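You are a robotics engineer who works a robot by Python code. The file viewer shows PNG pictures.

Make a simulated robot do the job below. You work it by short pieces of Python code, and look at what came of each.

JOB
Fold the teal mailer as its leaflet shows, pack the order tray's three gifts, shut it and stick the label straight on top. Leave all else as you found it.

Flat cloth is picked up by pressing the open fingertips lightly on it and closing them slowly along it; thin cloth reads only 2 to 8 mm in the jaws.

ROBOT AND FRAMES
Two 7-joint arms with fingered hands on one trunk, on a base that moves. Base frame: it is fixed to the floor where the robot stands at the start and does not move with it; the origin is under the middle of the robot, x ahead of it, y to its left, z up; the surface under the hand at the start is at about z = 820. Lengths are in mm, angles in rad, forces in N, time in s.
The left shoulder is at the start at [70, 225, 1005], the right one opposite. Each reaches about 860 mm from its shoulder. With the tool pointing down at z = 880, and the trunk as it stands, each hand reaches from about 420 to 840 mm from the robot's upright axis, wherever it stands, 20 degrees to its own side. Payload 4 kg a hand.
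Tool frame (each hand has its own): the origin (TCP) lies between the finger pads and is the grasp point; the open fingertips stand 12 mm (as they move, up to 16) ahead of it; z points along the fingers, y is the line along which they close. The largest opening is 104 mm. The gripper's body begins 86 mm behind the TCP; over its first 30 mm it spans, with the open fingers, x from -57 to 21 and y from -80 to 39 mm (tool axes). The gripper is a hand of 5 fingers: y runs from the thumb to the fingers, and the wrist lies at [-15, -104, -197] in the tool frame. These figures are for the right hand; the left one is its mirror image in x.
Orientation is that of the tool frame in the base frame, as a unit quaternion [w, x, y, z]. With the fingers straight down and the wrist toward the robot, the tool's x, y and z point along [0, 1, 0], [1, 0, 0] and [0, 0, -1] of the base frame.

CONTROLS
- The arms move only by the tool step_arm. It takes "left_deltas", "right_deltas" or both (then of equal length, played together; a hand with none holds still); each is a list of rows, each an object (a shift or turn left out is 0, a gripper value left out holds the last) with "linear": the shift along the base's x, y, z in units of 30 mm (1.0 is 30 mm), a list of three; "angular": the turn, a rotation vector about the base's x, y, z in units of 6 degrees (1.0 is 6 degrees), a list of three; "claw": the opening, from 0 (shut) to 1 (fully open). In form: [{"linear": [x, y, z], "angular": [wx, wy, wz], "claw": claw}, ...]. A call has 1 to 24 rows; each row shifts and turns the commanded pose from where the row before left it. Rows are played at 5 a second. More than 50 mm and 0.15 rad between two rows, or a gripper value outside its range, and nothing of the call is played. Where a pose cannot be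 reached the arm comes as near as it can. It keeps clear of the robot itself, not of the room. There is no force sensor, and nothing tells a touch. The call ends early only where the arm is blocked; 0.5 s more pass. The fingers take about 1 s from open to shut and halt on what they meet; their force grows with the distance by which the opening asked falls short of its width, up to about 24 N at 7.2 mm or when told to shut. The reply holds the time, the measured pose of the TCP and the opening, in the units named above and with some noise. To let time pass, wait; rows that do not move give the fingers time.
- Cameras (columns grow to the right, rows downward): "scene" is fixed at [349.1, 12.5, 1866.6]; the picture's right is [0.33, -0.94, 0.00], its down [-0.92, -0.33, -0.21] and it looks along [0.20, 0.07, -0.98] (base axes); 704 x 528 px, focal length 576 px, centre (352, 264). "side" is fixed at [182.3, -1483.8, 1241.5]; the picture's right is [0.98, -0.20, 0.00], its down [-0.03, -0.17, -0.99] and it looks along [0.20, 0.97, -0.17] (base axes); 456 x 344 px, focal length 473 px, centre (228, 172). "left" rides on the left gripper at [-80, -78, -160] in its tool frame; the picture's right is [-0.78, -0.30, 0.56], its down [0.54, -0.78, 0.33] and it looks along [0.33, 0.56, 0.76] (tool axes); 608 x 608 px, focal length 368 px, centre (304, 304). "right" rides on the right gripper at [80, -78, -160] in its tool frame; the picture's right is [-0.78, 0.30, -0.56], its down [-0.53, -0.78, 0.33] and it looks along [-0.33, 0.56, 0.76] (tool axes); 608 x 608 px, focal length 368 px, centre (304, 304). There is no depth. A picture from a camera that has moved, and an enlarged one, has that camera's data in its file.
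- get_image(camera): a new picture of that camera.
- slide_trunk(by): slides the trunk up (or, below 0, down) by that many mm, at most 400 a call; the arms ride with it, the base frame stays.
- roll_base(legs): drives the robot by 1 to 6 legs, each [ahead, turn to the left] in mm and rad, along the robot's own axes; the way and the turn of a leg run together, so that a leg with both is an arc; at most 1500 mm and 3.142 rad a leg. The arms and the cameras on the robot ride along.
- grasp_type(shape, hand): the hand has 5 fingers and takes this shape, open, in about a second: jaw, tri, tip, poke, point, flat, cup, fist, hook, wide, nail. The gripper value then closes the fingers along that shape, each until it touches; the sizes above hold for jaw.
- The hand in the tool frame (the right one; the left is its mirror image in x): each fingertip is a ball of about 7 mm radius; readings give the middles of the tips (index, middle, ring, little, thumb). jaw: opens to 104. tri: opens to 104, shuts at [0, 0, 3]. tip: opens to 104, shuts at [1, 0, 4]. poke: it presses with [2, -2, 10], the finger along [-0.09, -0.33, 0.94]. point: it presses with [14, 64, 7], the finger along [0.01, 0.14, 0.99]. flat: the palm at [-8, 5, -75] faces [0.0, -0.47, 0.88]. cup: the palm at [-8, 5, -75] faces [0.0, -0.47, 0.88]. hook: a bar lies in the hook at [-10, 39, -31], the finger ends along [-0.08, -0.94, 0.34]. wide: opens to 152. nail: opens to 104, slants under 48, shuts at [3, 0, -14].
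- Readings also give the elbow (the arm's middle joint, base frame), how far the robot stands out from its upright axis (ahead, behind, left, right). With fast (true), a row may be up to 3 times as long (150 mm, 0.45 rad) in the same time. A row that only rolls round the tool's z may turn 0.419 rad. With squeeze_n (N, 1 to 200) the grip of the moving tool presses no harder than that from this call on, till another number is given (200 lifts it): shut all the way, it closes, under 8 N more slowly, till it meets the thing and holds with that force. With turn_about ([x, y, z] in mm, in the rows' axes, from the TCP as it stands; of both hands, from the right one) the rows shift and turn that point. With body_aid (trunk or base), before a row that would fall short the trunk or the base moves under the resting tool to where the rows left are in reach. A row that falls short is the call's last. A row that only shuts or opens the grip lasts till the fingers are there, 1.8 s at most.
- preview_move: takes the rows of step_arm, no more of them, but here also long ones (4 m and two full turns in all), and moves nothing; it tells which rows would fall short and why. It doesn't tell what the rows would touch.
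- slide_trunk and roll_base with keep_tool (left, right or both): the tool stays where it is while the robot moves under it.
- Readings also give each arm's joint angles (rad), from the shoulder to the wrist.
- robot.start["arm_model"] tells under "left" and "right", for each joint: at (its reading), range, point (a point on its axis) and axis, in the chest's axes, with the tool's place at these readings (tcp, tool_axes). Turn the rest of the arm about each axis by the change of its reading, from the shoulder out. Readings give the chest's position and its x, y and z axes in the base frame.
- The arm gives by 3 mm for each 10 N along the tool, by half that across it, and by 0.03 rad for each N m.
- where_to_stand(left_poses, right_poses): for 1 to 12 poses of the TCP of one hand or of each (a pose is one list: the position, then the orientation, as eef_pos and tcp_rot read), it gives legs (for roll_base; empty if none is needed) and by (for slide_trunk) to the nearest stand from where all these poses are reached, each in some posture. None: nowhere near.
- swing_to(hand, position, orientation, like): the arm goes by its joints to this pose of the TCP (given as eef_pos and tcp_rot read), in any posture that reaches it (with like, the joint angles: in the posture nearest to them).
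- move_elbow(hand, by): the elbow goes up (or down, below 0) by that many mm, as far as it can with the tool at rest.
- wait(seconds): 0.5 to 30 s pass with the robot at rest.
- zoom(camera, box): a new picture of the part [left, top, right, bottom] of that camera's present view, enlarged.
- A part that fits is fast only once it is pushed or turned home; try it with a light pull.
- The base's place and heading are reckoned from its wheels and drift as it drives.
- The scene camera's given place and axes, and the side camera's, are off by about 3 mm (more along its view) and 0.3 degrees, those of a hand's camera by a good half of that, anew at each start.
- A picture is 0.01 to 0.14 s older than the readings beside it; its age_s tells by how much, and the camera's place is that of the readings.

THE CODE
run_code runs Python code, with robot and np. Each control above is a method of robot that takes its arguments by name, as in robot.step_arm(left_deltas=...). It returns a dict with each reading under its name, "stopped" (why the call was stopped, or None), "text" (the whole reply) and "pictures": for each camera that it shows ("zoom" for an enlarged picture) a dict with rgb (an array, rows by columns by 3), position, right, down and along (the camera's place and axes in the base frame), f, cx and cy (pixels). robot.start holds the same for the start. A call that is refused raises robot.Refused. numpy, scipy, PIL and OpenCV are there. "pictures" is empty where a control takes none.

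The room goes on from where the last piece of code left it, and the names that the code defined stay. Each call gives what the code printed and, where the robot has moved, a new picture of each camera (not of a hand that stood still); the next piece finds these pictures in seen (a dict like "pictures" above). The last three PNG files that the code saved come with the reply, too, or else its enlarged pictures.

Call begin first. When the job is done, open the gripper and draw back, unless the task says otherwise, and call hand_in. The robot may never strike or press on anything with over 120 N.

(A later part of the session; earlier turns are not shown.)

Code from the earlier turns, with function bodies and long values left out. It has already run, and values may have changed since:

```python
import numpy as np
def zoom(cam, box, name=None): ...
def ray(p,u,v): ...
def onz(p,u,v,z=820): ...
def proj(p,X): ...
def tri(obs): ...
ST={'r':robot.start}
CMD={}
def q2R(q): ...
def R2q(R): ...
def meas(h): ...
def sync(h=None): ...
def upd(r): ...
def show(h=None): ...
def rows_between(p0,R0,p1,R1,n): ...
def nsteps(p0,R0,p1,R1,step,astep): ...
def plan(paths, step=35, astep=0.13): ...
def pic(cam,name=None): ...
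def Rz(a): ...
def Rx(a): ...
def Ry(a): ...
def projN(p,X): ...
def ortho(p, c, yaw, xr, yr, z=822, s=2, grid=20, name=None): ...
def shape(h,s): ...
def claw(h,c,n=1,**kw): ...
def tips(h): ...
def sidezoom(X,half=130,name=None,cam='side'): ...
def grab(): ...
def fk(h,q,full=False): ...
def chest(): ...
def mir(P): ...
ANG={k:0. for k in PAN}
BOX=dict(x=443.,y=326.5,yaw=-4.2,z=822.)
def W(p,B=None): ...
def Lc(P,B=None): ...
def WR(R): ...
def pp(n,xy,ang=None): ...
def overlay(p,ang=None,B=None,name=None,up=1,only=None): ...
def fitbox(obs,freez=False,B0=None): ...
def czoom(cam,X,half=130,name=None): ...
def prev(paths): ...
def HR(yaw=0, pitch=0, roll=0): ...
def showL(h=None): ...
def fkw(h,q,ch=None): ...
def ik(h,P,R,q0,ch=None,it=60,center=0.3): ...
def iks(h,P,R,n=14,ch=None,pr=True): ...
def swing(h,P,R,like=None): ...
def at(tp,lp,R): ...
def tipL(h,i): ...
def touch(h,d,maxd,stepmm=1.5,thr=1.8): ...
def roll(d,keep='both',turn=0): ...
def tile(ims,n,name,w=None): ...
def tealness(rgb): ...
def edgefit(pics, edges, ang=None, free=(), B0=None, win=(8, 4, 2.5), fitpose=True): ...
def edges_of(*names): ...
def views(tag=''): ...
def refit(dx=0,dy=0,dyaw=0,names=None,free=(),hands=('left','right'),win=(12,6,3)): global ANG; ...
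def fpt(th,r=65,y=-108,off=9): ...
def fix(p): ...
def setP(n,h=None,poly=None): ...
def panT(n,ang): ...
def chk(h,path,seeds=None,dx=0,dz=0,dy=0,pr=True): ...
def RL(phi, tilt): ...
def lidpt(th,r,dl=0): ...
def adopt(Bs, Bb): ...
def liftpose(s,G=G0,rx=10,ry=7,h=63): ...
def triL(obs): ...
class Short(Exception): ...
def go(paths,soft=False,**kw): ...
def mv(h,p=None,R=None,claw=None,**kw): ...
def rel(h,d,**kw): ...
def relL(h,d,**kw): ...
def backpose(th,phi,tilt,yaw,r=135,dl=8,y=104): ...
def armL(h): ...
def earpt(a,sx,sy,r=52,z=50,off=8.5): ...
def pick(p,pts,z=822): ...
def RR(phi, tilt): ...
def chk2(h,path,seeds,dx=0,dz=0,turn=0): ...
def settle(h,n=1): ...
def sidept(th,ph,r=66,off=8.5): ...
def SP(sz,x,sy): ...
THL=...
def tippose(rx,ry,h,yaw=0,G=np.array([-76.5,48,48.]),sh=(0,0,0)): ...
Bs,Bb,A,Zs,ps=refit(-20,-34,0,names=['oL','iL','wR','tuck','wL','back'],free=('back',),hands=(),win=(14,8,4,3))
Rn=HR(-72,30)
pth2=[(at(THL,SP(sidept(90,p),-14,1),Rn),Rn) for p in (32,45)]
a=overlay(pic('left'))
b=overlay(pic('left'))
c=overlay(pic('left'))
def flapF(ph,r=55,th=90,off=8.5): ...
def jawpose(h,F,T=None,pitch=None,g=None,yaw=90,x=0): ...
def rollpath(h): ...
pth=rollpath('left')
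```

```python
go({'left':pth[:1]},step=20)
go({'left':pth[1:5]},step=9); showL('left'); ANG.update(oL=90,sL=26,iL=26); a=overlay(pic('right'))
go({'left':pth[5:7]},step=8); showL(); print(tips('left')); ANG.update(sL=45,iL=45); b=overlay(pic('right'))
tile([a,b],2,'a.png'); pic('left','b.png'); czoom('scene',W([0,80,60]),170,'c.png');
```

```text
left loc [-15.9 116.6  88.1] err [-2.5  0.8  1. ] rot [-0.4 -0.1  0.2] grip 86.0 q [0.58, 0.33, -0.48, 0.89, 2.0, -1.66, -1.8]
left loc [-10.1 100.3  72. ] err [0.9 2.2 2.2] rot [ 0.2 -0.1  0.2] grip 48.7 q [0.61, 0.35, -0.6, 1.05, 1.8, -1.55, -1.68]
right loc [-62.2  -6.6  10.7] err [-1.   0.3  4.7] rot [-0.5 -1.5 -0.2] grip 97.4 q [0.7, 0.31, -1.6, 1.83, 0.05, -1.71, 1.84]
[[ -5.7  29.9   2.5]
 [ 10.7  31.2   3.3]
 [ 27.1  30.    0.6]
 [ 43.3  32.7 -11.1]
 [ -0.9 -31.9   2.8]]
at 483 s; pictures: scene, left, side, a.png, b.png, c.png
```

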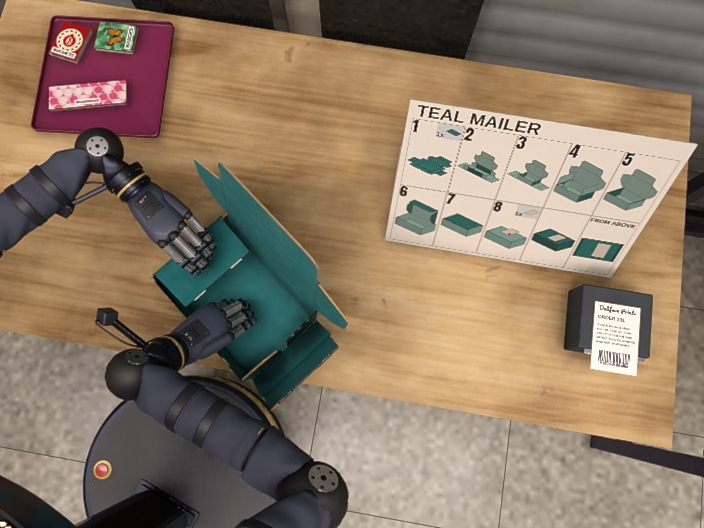

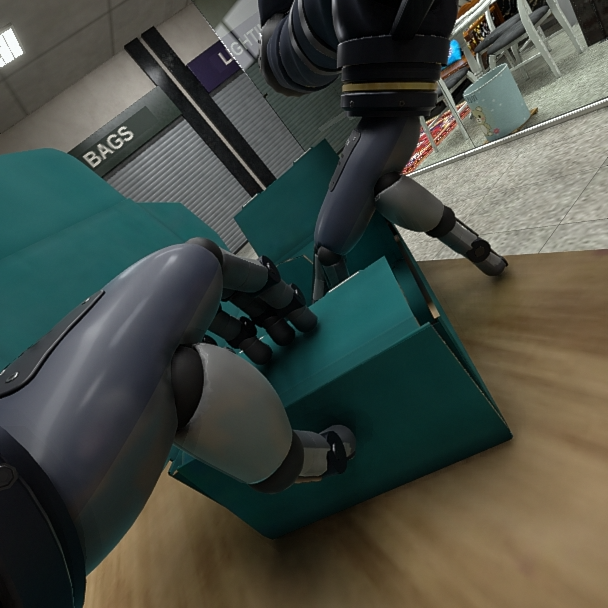

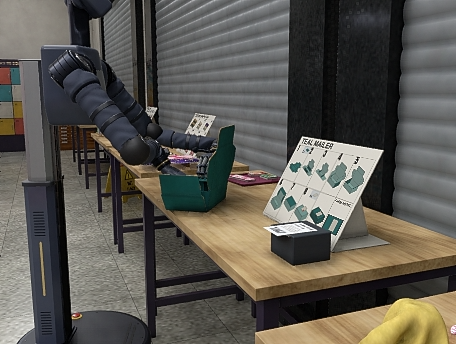

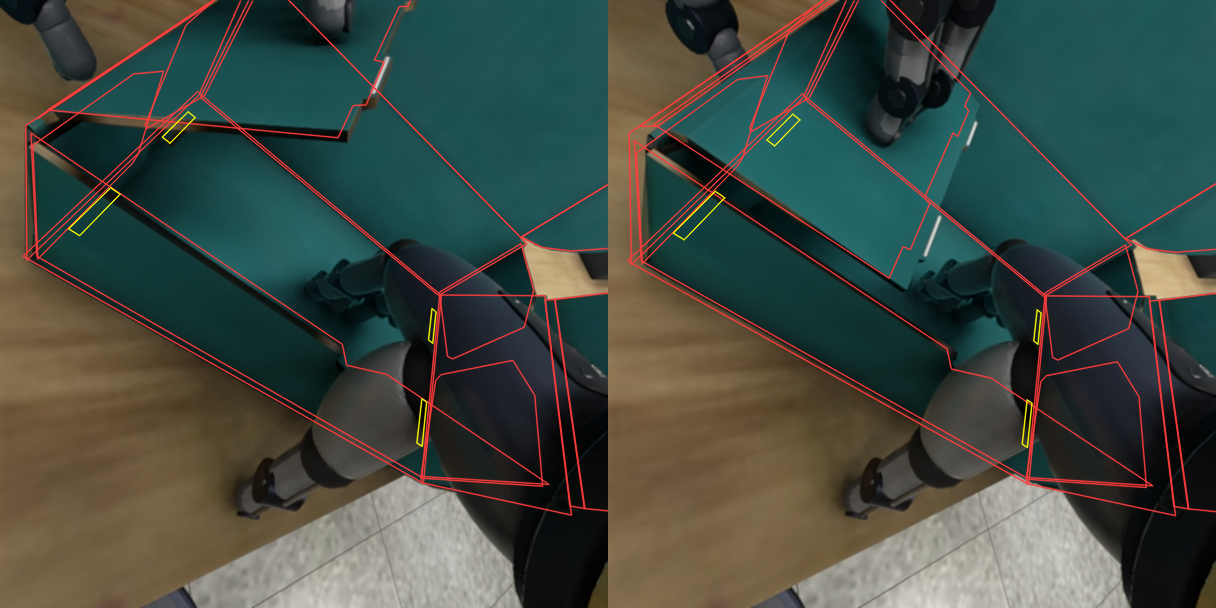

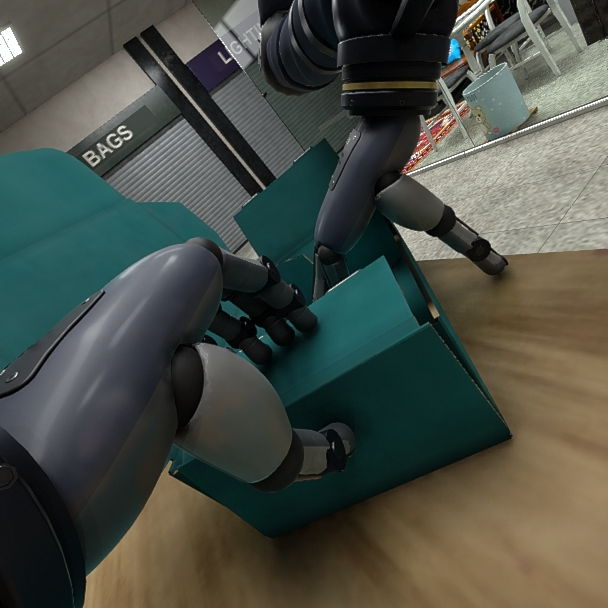

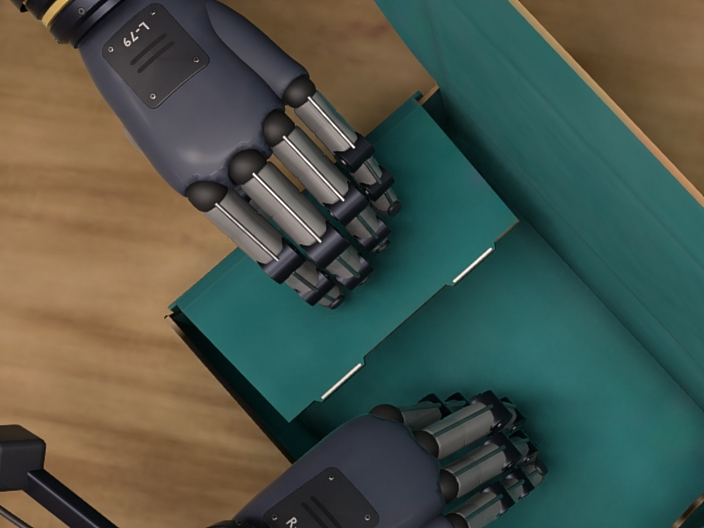

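```python
r=upd(robot.wait(seconds=1.0)); print(r['left_grip_width'],tips('left'))
print(tipL('left',1),tipL('left',4))
print([l for l in r['text'].split('\n') if 'left' in l])
```

```text
52.3 [[ -5.8  32.7   3.7]
 [ 10.7  33.7   4.5]
 [ 27.   28.6   0. ]
 [ 42.9  31.2 -11.9]
 [  0.1 -34.6   2.6]]
[ 1.4 68.4 87.1] [ -9.3 127.   51.9]
['left_eef_pos: [455.7, 343.9, 894.7]', 'left_tcp_rot: [0.273, 0.934, -0.22, -0.064]', 'left_grip_width: 52.3', 'left_shape: jaw', 'left_fingertips: [[-5.8, 32.7, 3.7], [10.7, 33.7, 4.5], [27.0, 28.6, 0.0], [42.9, 31.2, -11.9], [0.1, -34.6, 2.6]]', 'left_joint angles: [0.607, 0.344, -0.599, 1.047, 1.801, -1.55, -1.682]', 'left_elbow: [275.2, 631.0, 1056.2]', 'trunk travel left (down, up): [-799.0, 141.0]']
at 486 s; pictures: scene, side
```

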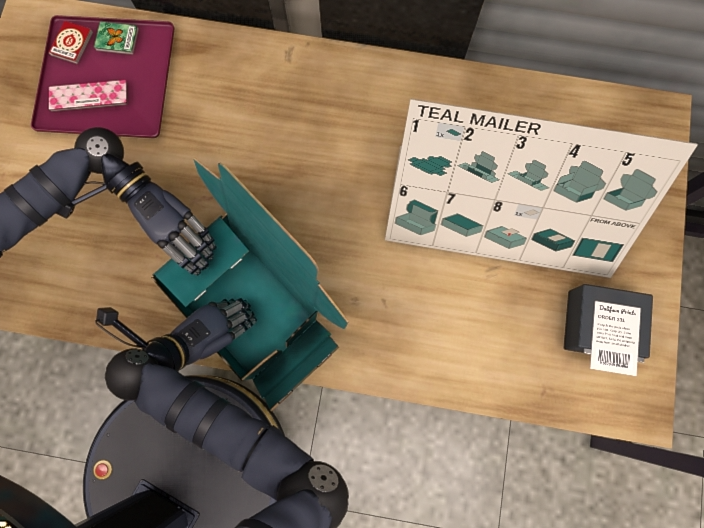

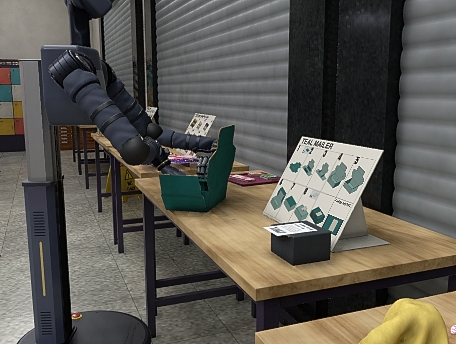

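```python
ims=[]
for i,ph in ((7,102),(8,115),(9,128)):
    go({'left':[pth[i]]},step=7); print(ph,tipL('left',1),tipL('left',4),ST['r']['left_grip_width'],round(pth[i][2]*104)); showL('left')
    ANG.update(sL=ph/2,iL=ph/2); ims.append(overlay(pic('right'),only=['iL','oL']))
tile(ims,3,'a.png'); pic('left','b.png'); czoom('scene',W([0,80,60]),170,'c.png');
```

```text
102 [ 1.7 60.5 79.7] [-10.  131.4  48.5] 59.8 62
left loc [-9.7 98.  66.7] err [1.3 1.4 2.8] rot [-0.2 -0.1 -0.1] grip 59.8 q [0.61, 0.36, -0.65, 1.14, 1.7, -1.49, -1.6]
115 [ 0.8 63.8 64.7] [ -9.4 132.   45.2] 55.5 55
left loc [-9.8 98.3 58.3] err [1.2 1.5 1.2] rot [-0.2  0.1 -0.2] grip 55.5 q [0.63, 0.38, -0.71, 1.23, 1.58, -1.45, -1.5]
128 [ 0.1 68.3 50.9] [-10.3 127.6  45.9] 45.3 48
left loc [-10.3 100.1  51.2] err [0.7 1.6 0.6] rot [ 0.2 -0.1 -0.1] grip 45.3 q [0.66, 0.4, -0.8, 1.3, 1.47, -1.41, -1.39]
at 493 s; pictures: scene, left, side, a.png, b.png, c.png
```

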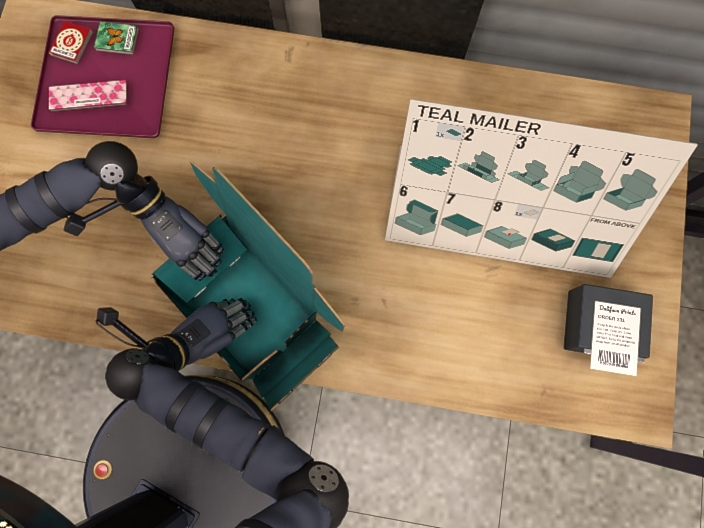

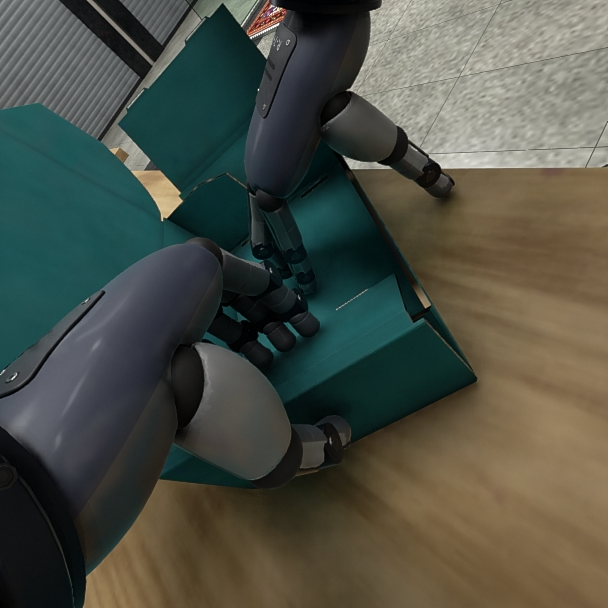

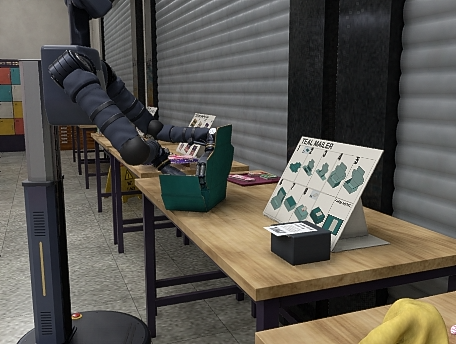

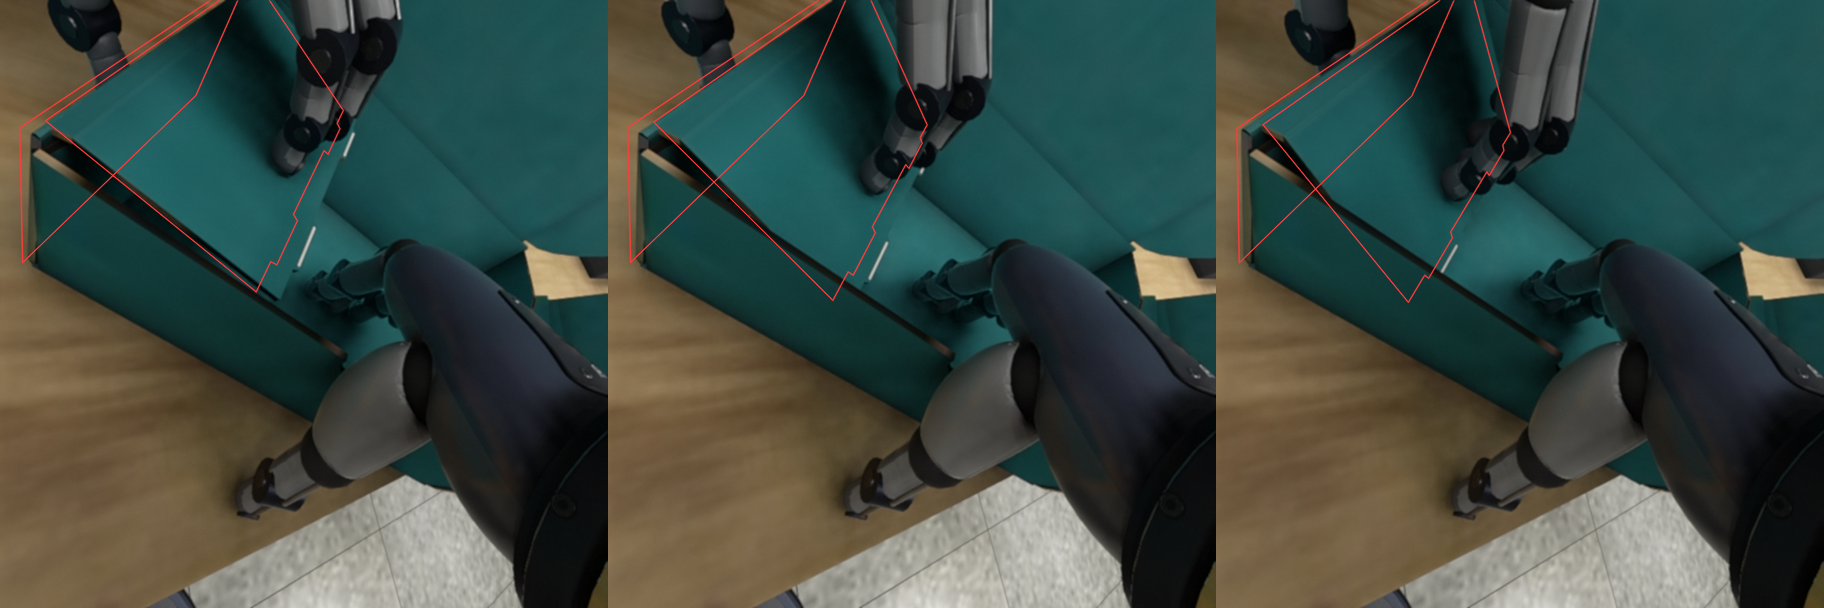

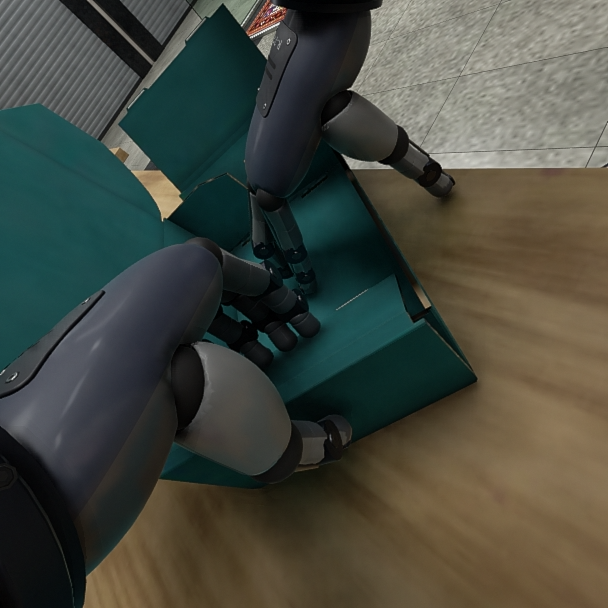

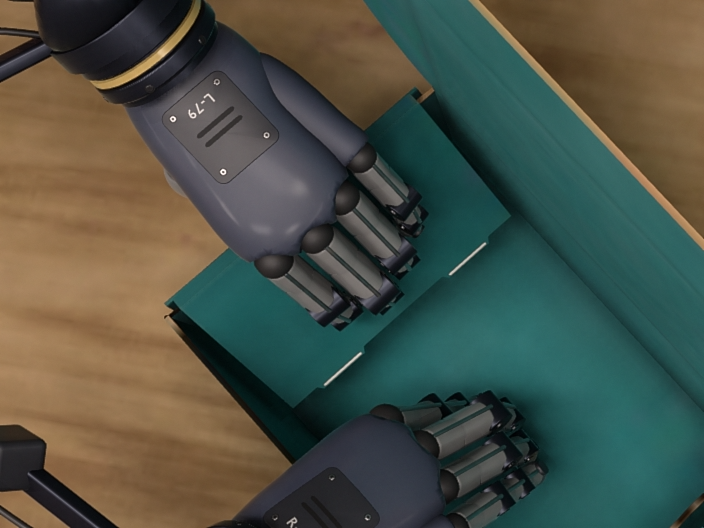

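```python
ims=[]
def shifted(w,d): return (w[0]+Rz(BOX['yaw'])@np.array(d,float),w[1],w[2])
for i,ph in ((10,140),(11,150),(12,160),(13,170),(14,180)):
    go({'left':[shifted(pth[i],[0,-2,0])]},step=7); print(ph,tipL('left',1),tipL('left',4),ST['r']['left_grip_width'],round(pth[i][2]*104)); showL('left')
    if ph>=150: ims.append(czoom('scene',W([0,100,40]),130)['rgb'])
tile(ims,2,'a.png'); pic('right','b.png');
```

```text
140 [ 0.  72.2 45.1] [-10.9 126.4  43.8] 41.0 39
left loc [-10.8 100.9  47.9] err [0.2 0.6 2.2] rot [-0.  -0.2 -0.1] grip 41.0 q [0.67, 0.4, -0.84, 1.34, 1.4, -1.4, -1.33]
150 [-0.2 85.  41.8] [-10.4 125.9  41.7] 30.5 31
left loc [-10.6 106.6  44.3] err [0.4 2.4 1.8] rot [0.  0.1 0.1] grip 30.5 q [0.68, 0.4, -0.86, 1.34, 1.36, -1.4, -1.3]
160 [ 2.3 96.1 38.8] [ -8.9 124.7  41. ] 25.5 23
left loc [ -9.1 112.3  41.8] err [1.9 4.3 1.1] rot [0.  0.  0.2] grip 25.5 q [0.69, 0.4, -0.87, 1.36, 1.33, -1.4, -1.28]
170 [  0.9 100.4  38.3] [-11.4 127.5  42.7] 20.6 15
left loc [-10.  115.7  42.4] err [1.  3.9 3.8] rot [-0.4 -0.1  0.1] grip 20.6 q [0.69, 0.41, -0.88, 1.36, 1.32, -1.4, -1.28]
180 [  2.3 102.2  38. ] [ -9.6 127.6  41.9] 16.4 8
left loc [ -8.8 115.7  42. ] err [2.2 0.2 5.3] rot [-0.1  0.1 -0. ] grip 16.4 q [0.7, 0.41, -0.88, 1.35, 1.32, -1.4, -1.28]
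at 500 s; pictures: scene, left, side, a.png, b.png
```

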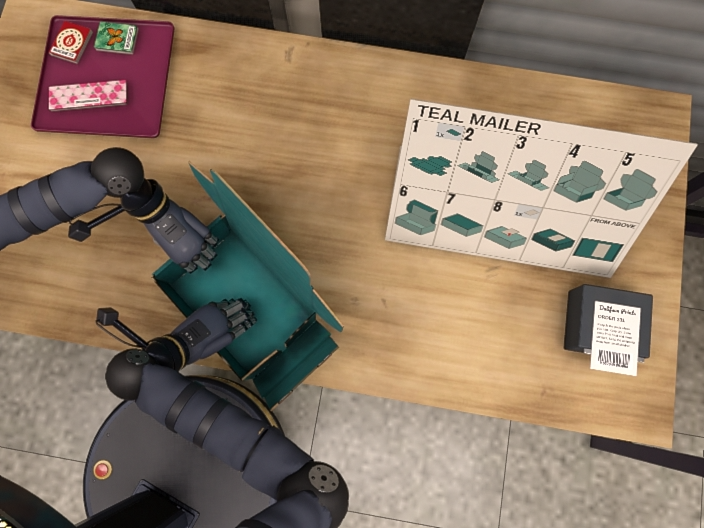

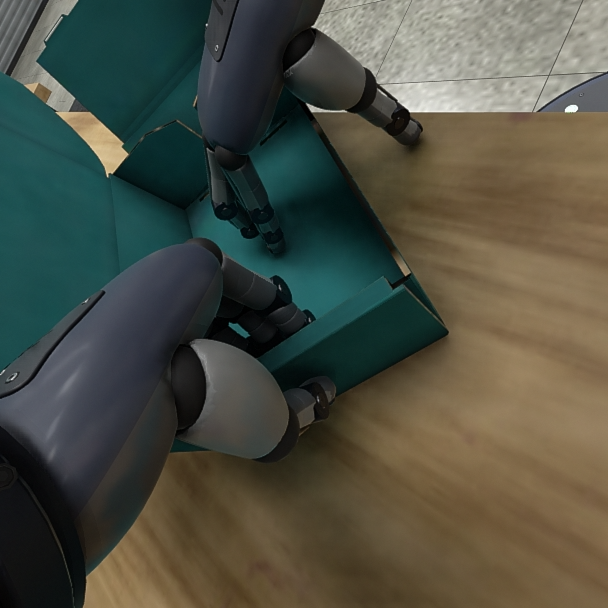

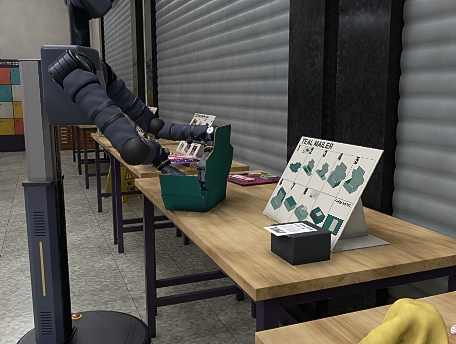

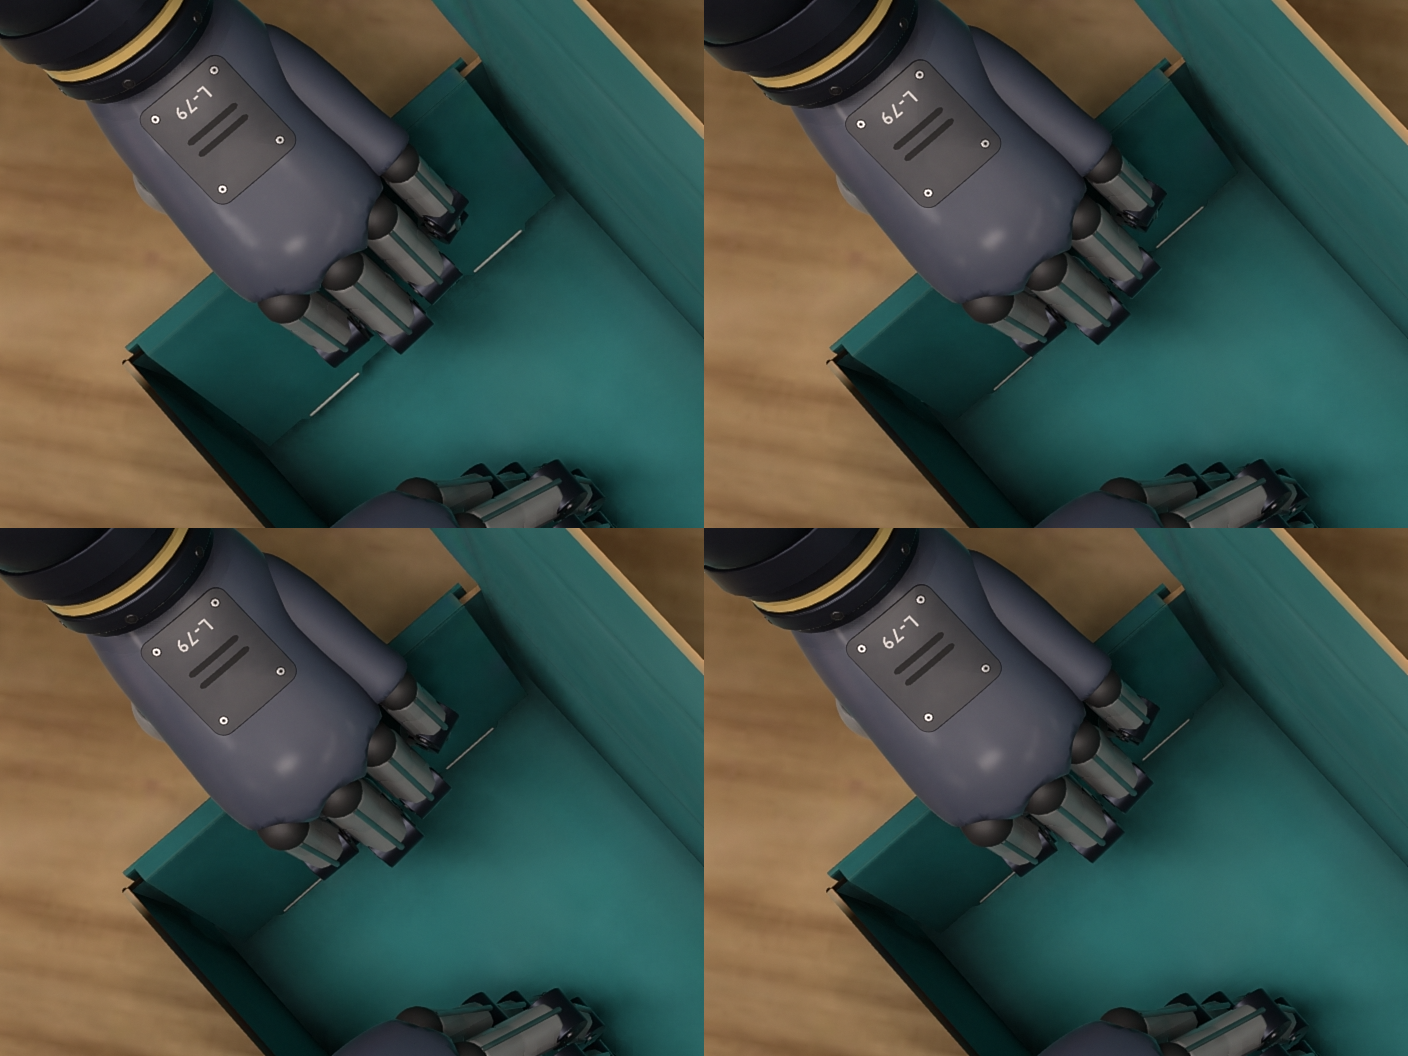

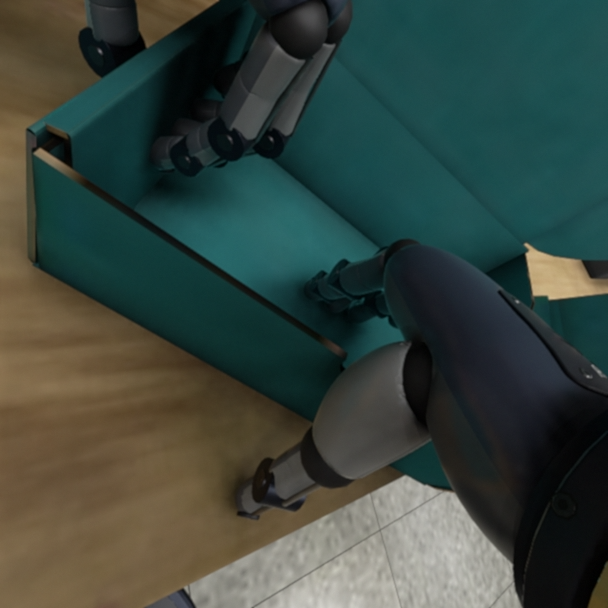

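```python
ims=[czoom('scene',W([0,105,20]),100)['rgb']]
relL('left',[0,0,6]); print(tipL('left',1),tipL('left',4)); showL('left'); ims.append(czoom('scene',W([0,105,20]),100)['rgb'])
claw('left',0.0); settle('left',2); print(tipL('left',1),tipL('left',4)); showL('left'); print(tips('left')); ims.append(czoom('scene',W([0,105,20]),100)['rgb'])
tile(ims,3,'a.png',600); zoom('right',[0,60,260,320],'b.png');
```

```text
[  0.1 106.9  37.2] [-11.4 128.1  38.6]
left loc [-10.6 117.7  40.4] err [ 0.4  2.2 -2.3] rot [ 0.2  0.1 -0.2] grip 7.3 q [0.7, 0.41, -0.88, 1.35, 1.31, -1.41, -1.28]
[ -0.5 106.2  37.7] [-11.  125.1  40.7]
left loc [-11.1 117.1  41.9] err [-0.1  1.6 -0.8] rot [ 0.1  0.1 -0.3] grip 8.4 q [0.7, 0.41, -0.88, 1.35, 1.31, -1.41, -1.28]
[[ -5.5  10.2   3.1]
 [ 10.6  11.1   3.4]
 [ 27.7  10.9   0.4]
 [ 43.   10.2 -12. ]
 [  0.   -7.9   1.7]]
at 507 s; pictures: scene, left, side, a.png, b.png
```

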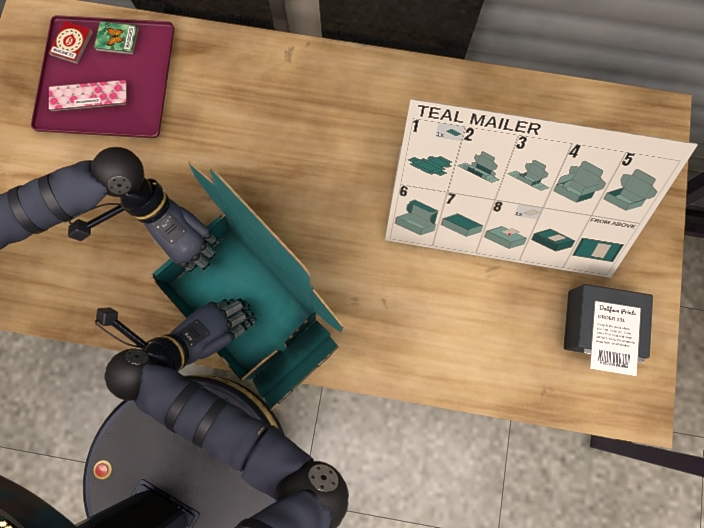

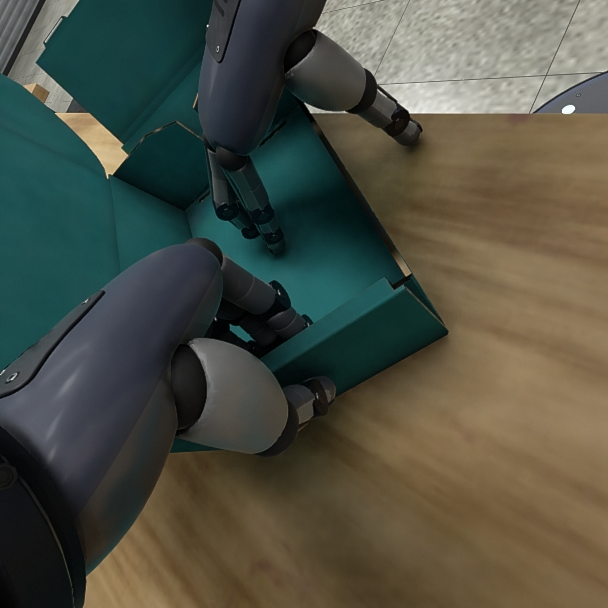

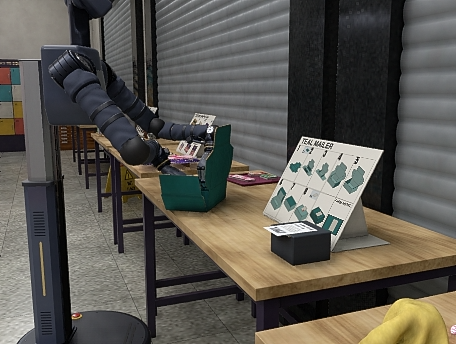

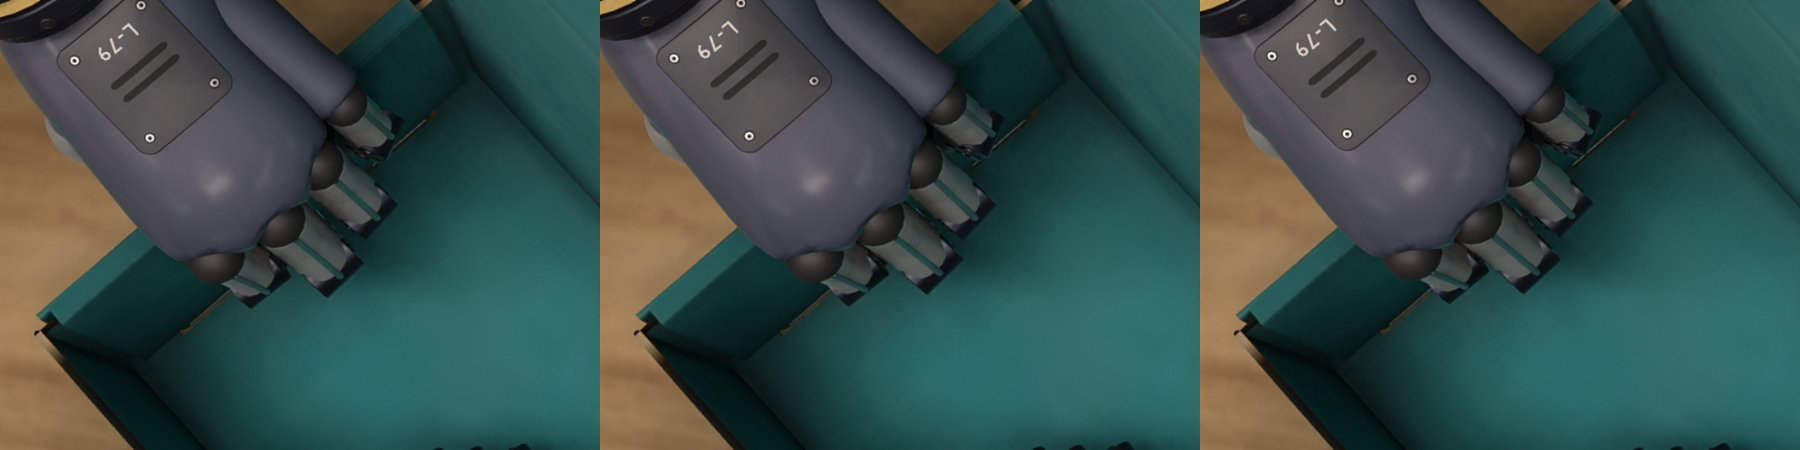

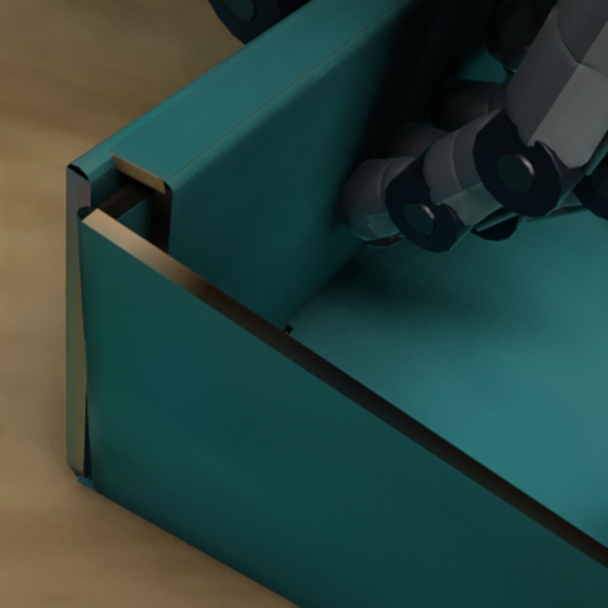

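```python
relL('left',[0,0,-4]); showL('left'); relL('left',[0,0,3])
claw('left',0.35); robot.wait(seconds=1.0)
a=czoom('scene',W([0,105,20]),100)['rgb']
relL('left',[0,0,85],step=15)
mv('left',W([-20,230,160]),HR(-70,5))
ANG.update(oL=90,sL=90,iL=90,back=85)
Zs=czoom('scene',W([0,105,20]),110); tile([a,Zs['rgb']],2,'a.png'); overlay(pic('right'),name='b.png',up=1.5);
```

```text
left loc [-11.2 116.7  41.5] err [-0.2  1.2  2.8] rot [ 0.  -0.2 -0.3] grip 8.1 q [0.7, 0.41, -0.88, 1.35, 1.31, -1.41, -1.28]
at 516 s; pictures: scene, left, side, a.png, b.png
```

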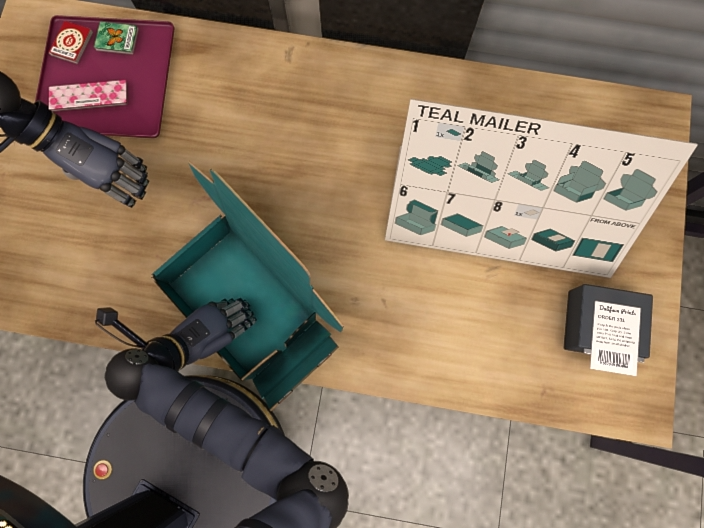

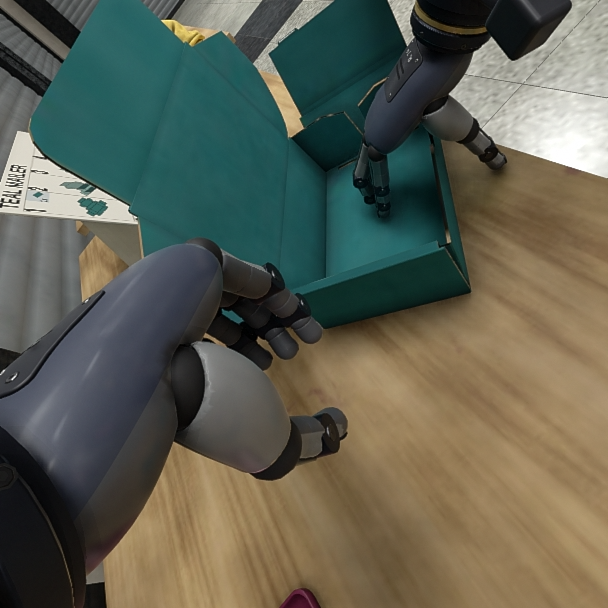

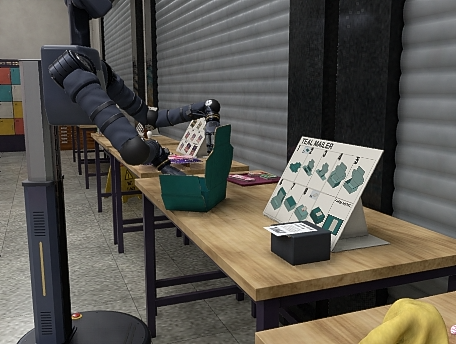

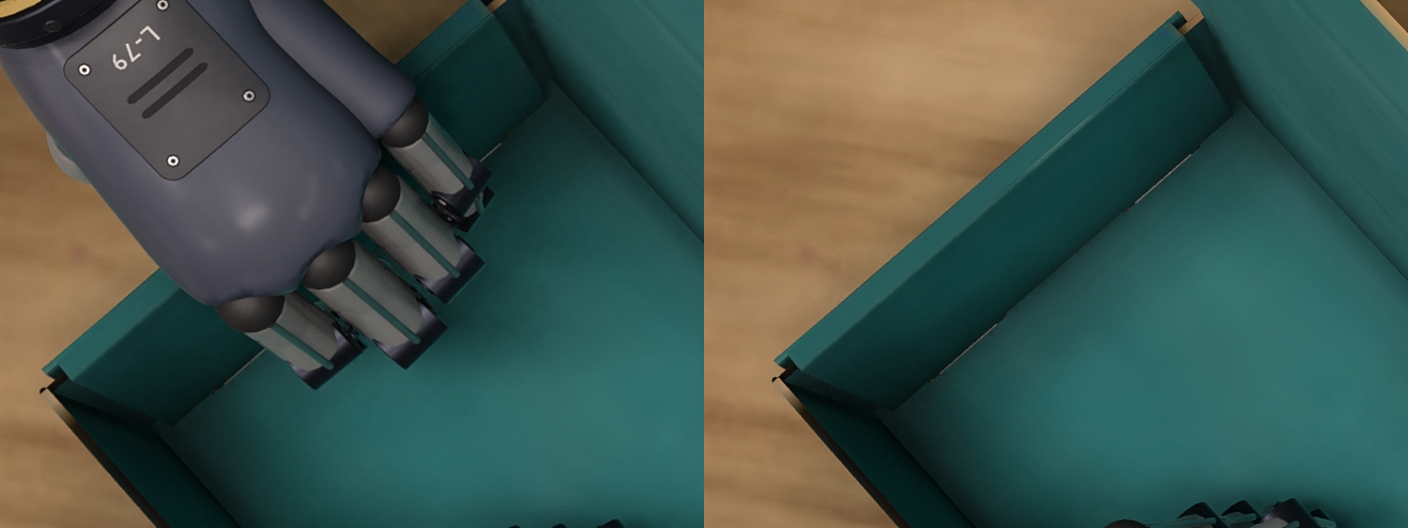

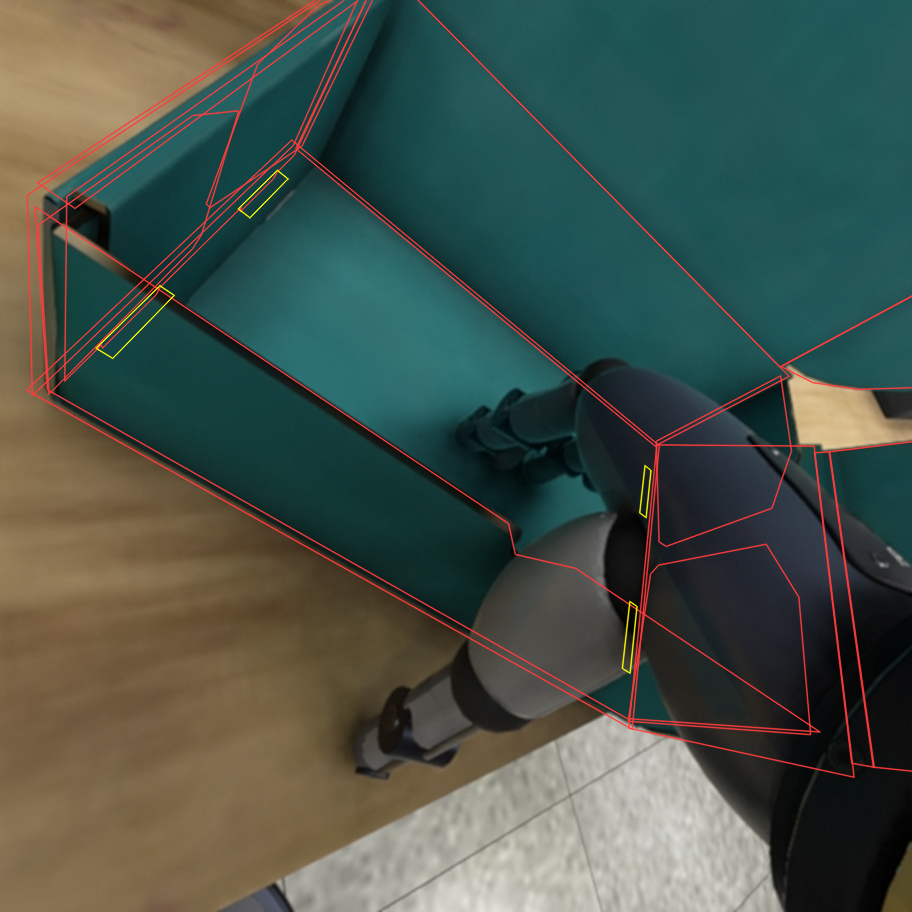

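```python
relL('right',[0,0,125],step=18)
path=[(W([-45,10,165]),HR(40)),(W([-20,-40,185]),HR(75)),(W([-20,-170,200]),HR(82,5)),(W([-25,-290,165]),HR(78,28))]
r=prev({'right':path})
go({'right':path},step=28)
claw('left',1.0)
Bs,Bb,A,Zs,ps=refit(0,-2,0,names=['wR','tuck','wL','oL','front','oR'],free=('back','front'),hands=(),win=(8,4,3))
overlay(Zs,A,Bs,name='a.png',up=1.5); overlay(pic('right'),A,Bs,name='b.png',up=1.5); overlay(pic('left'),A,Bs,name='c.png',up=1.5);
```

```text
every row is in reach
right fingertips at the last pose, as now bent (base frame): [[294.0, 48.0, 1011.0], [308.0, 40.0, 1011.0], [321.0, 28.0, 1015.0], [326.0, 10.0, 1031.0], [234.0, -37.0, 958.0]]
n 191 rms 0.71 {'x': 419.8, 'y': 249.97, 'yaw': -26.58, 'z': 822.0} {'back': np.float64(84.5), 'front': np.float64(86.8)}
at 533 s; pictures: scene, right, left, side, a.png, b.png, c.png
```

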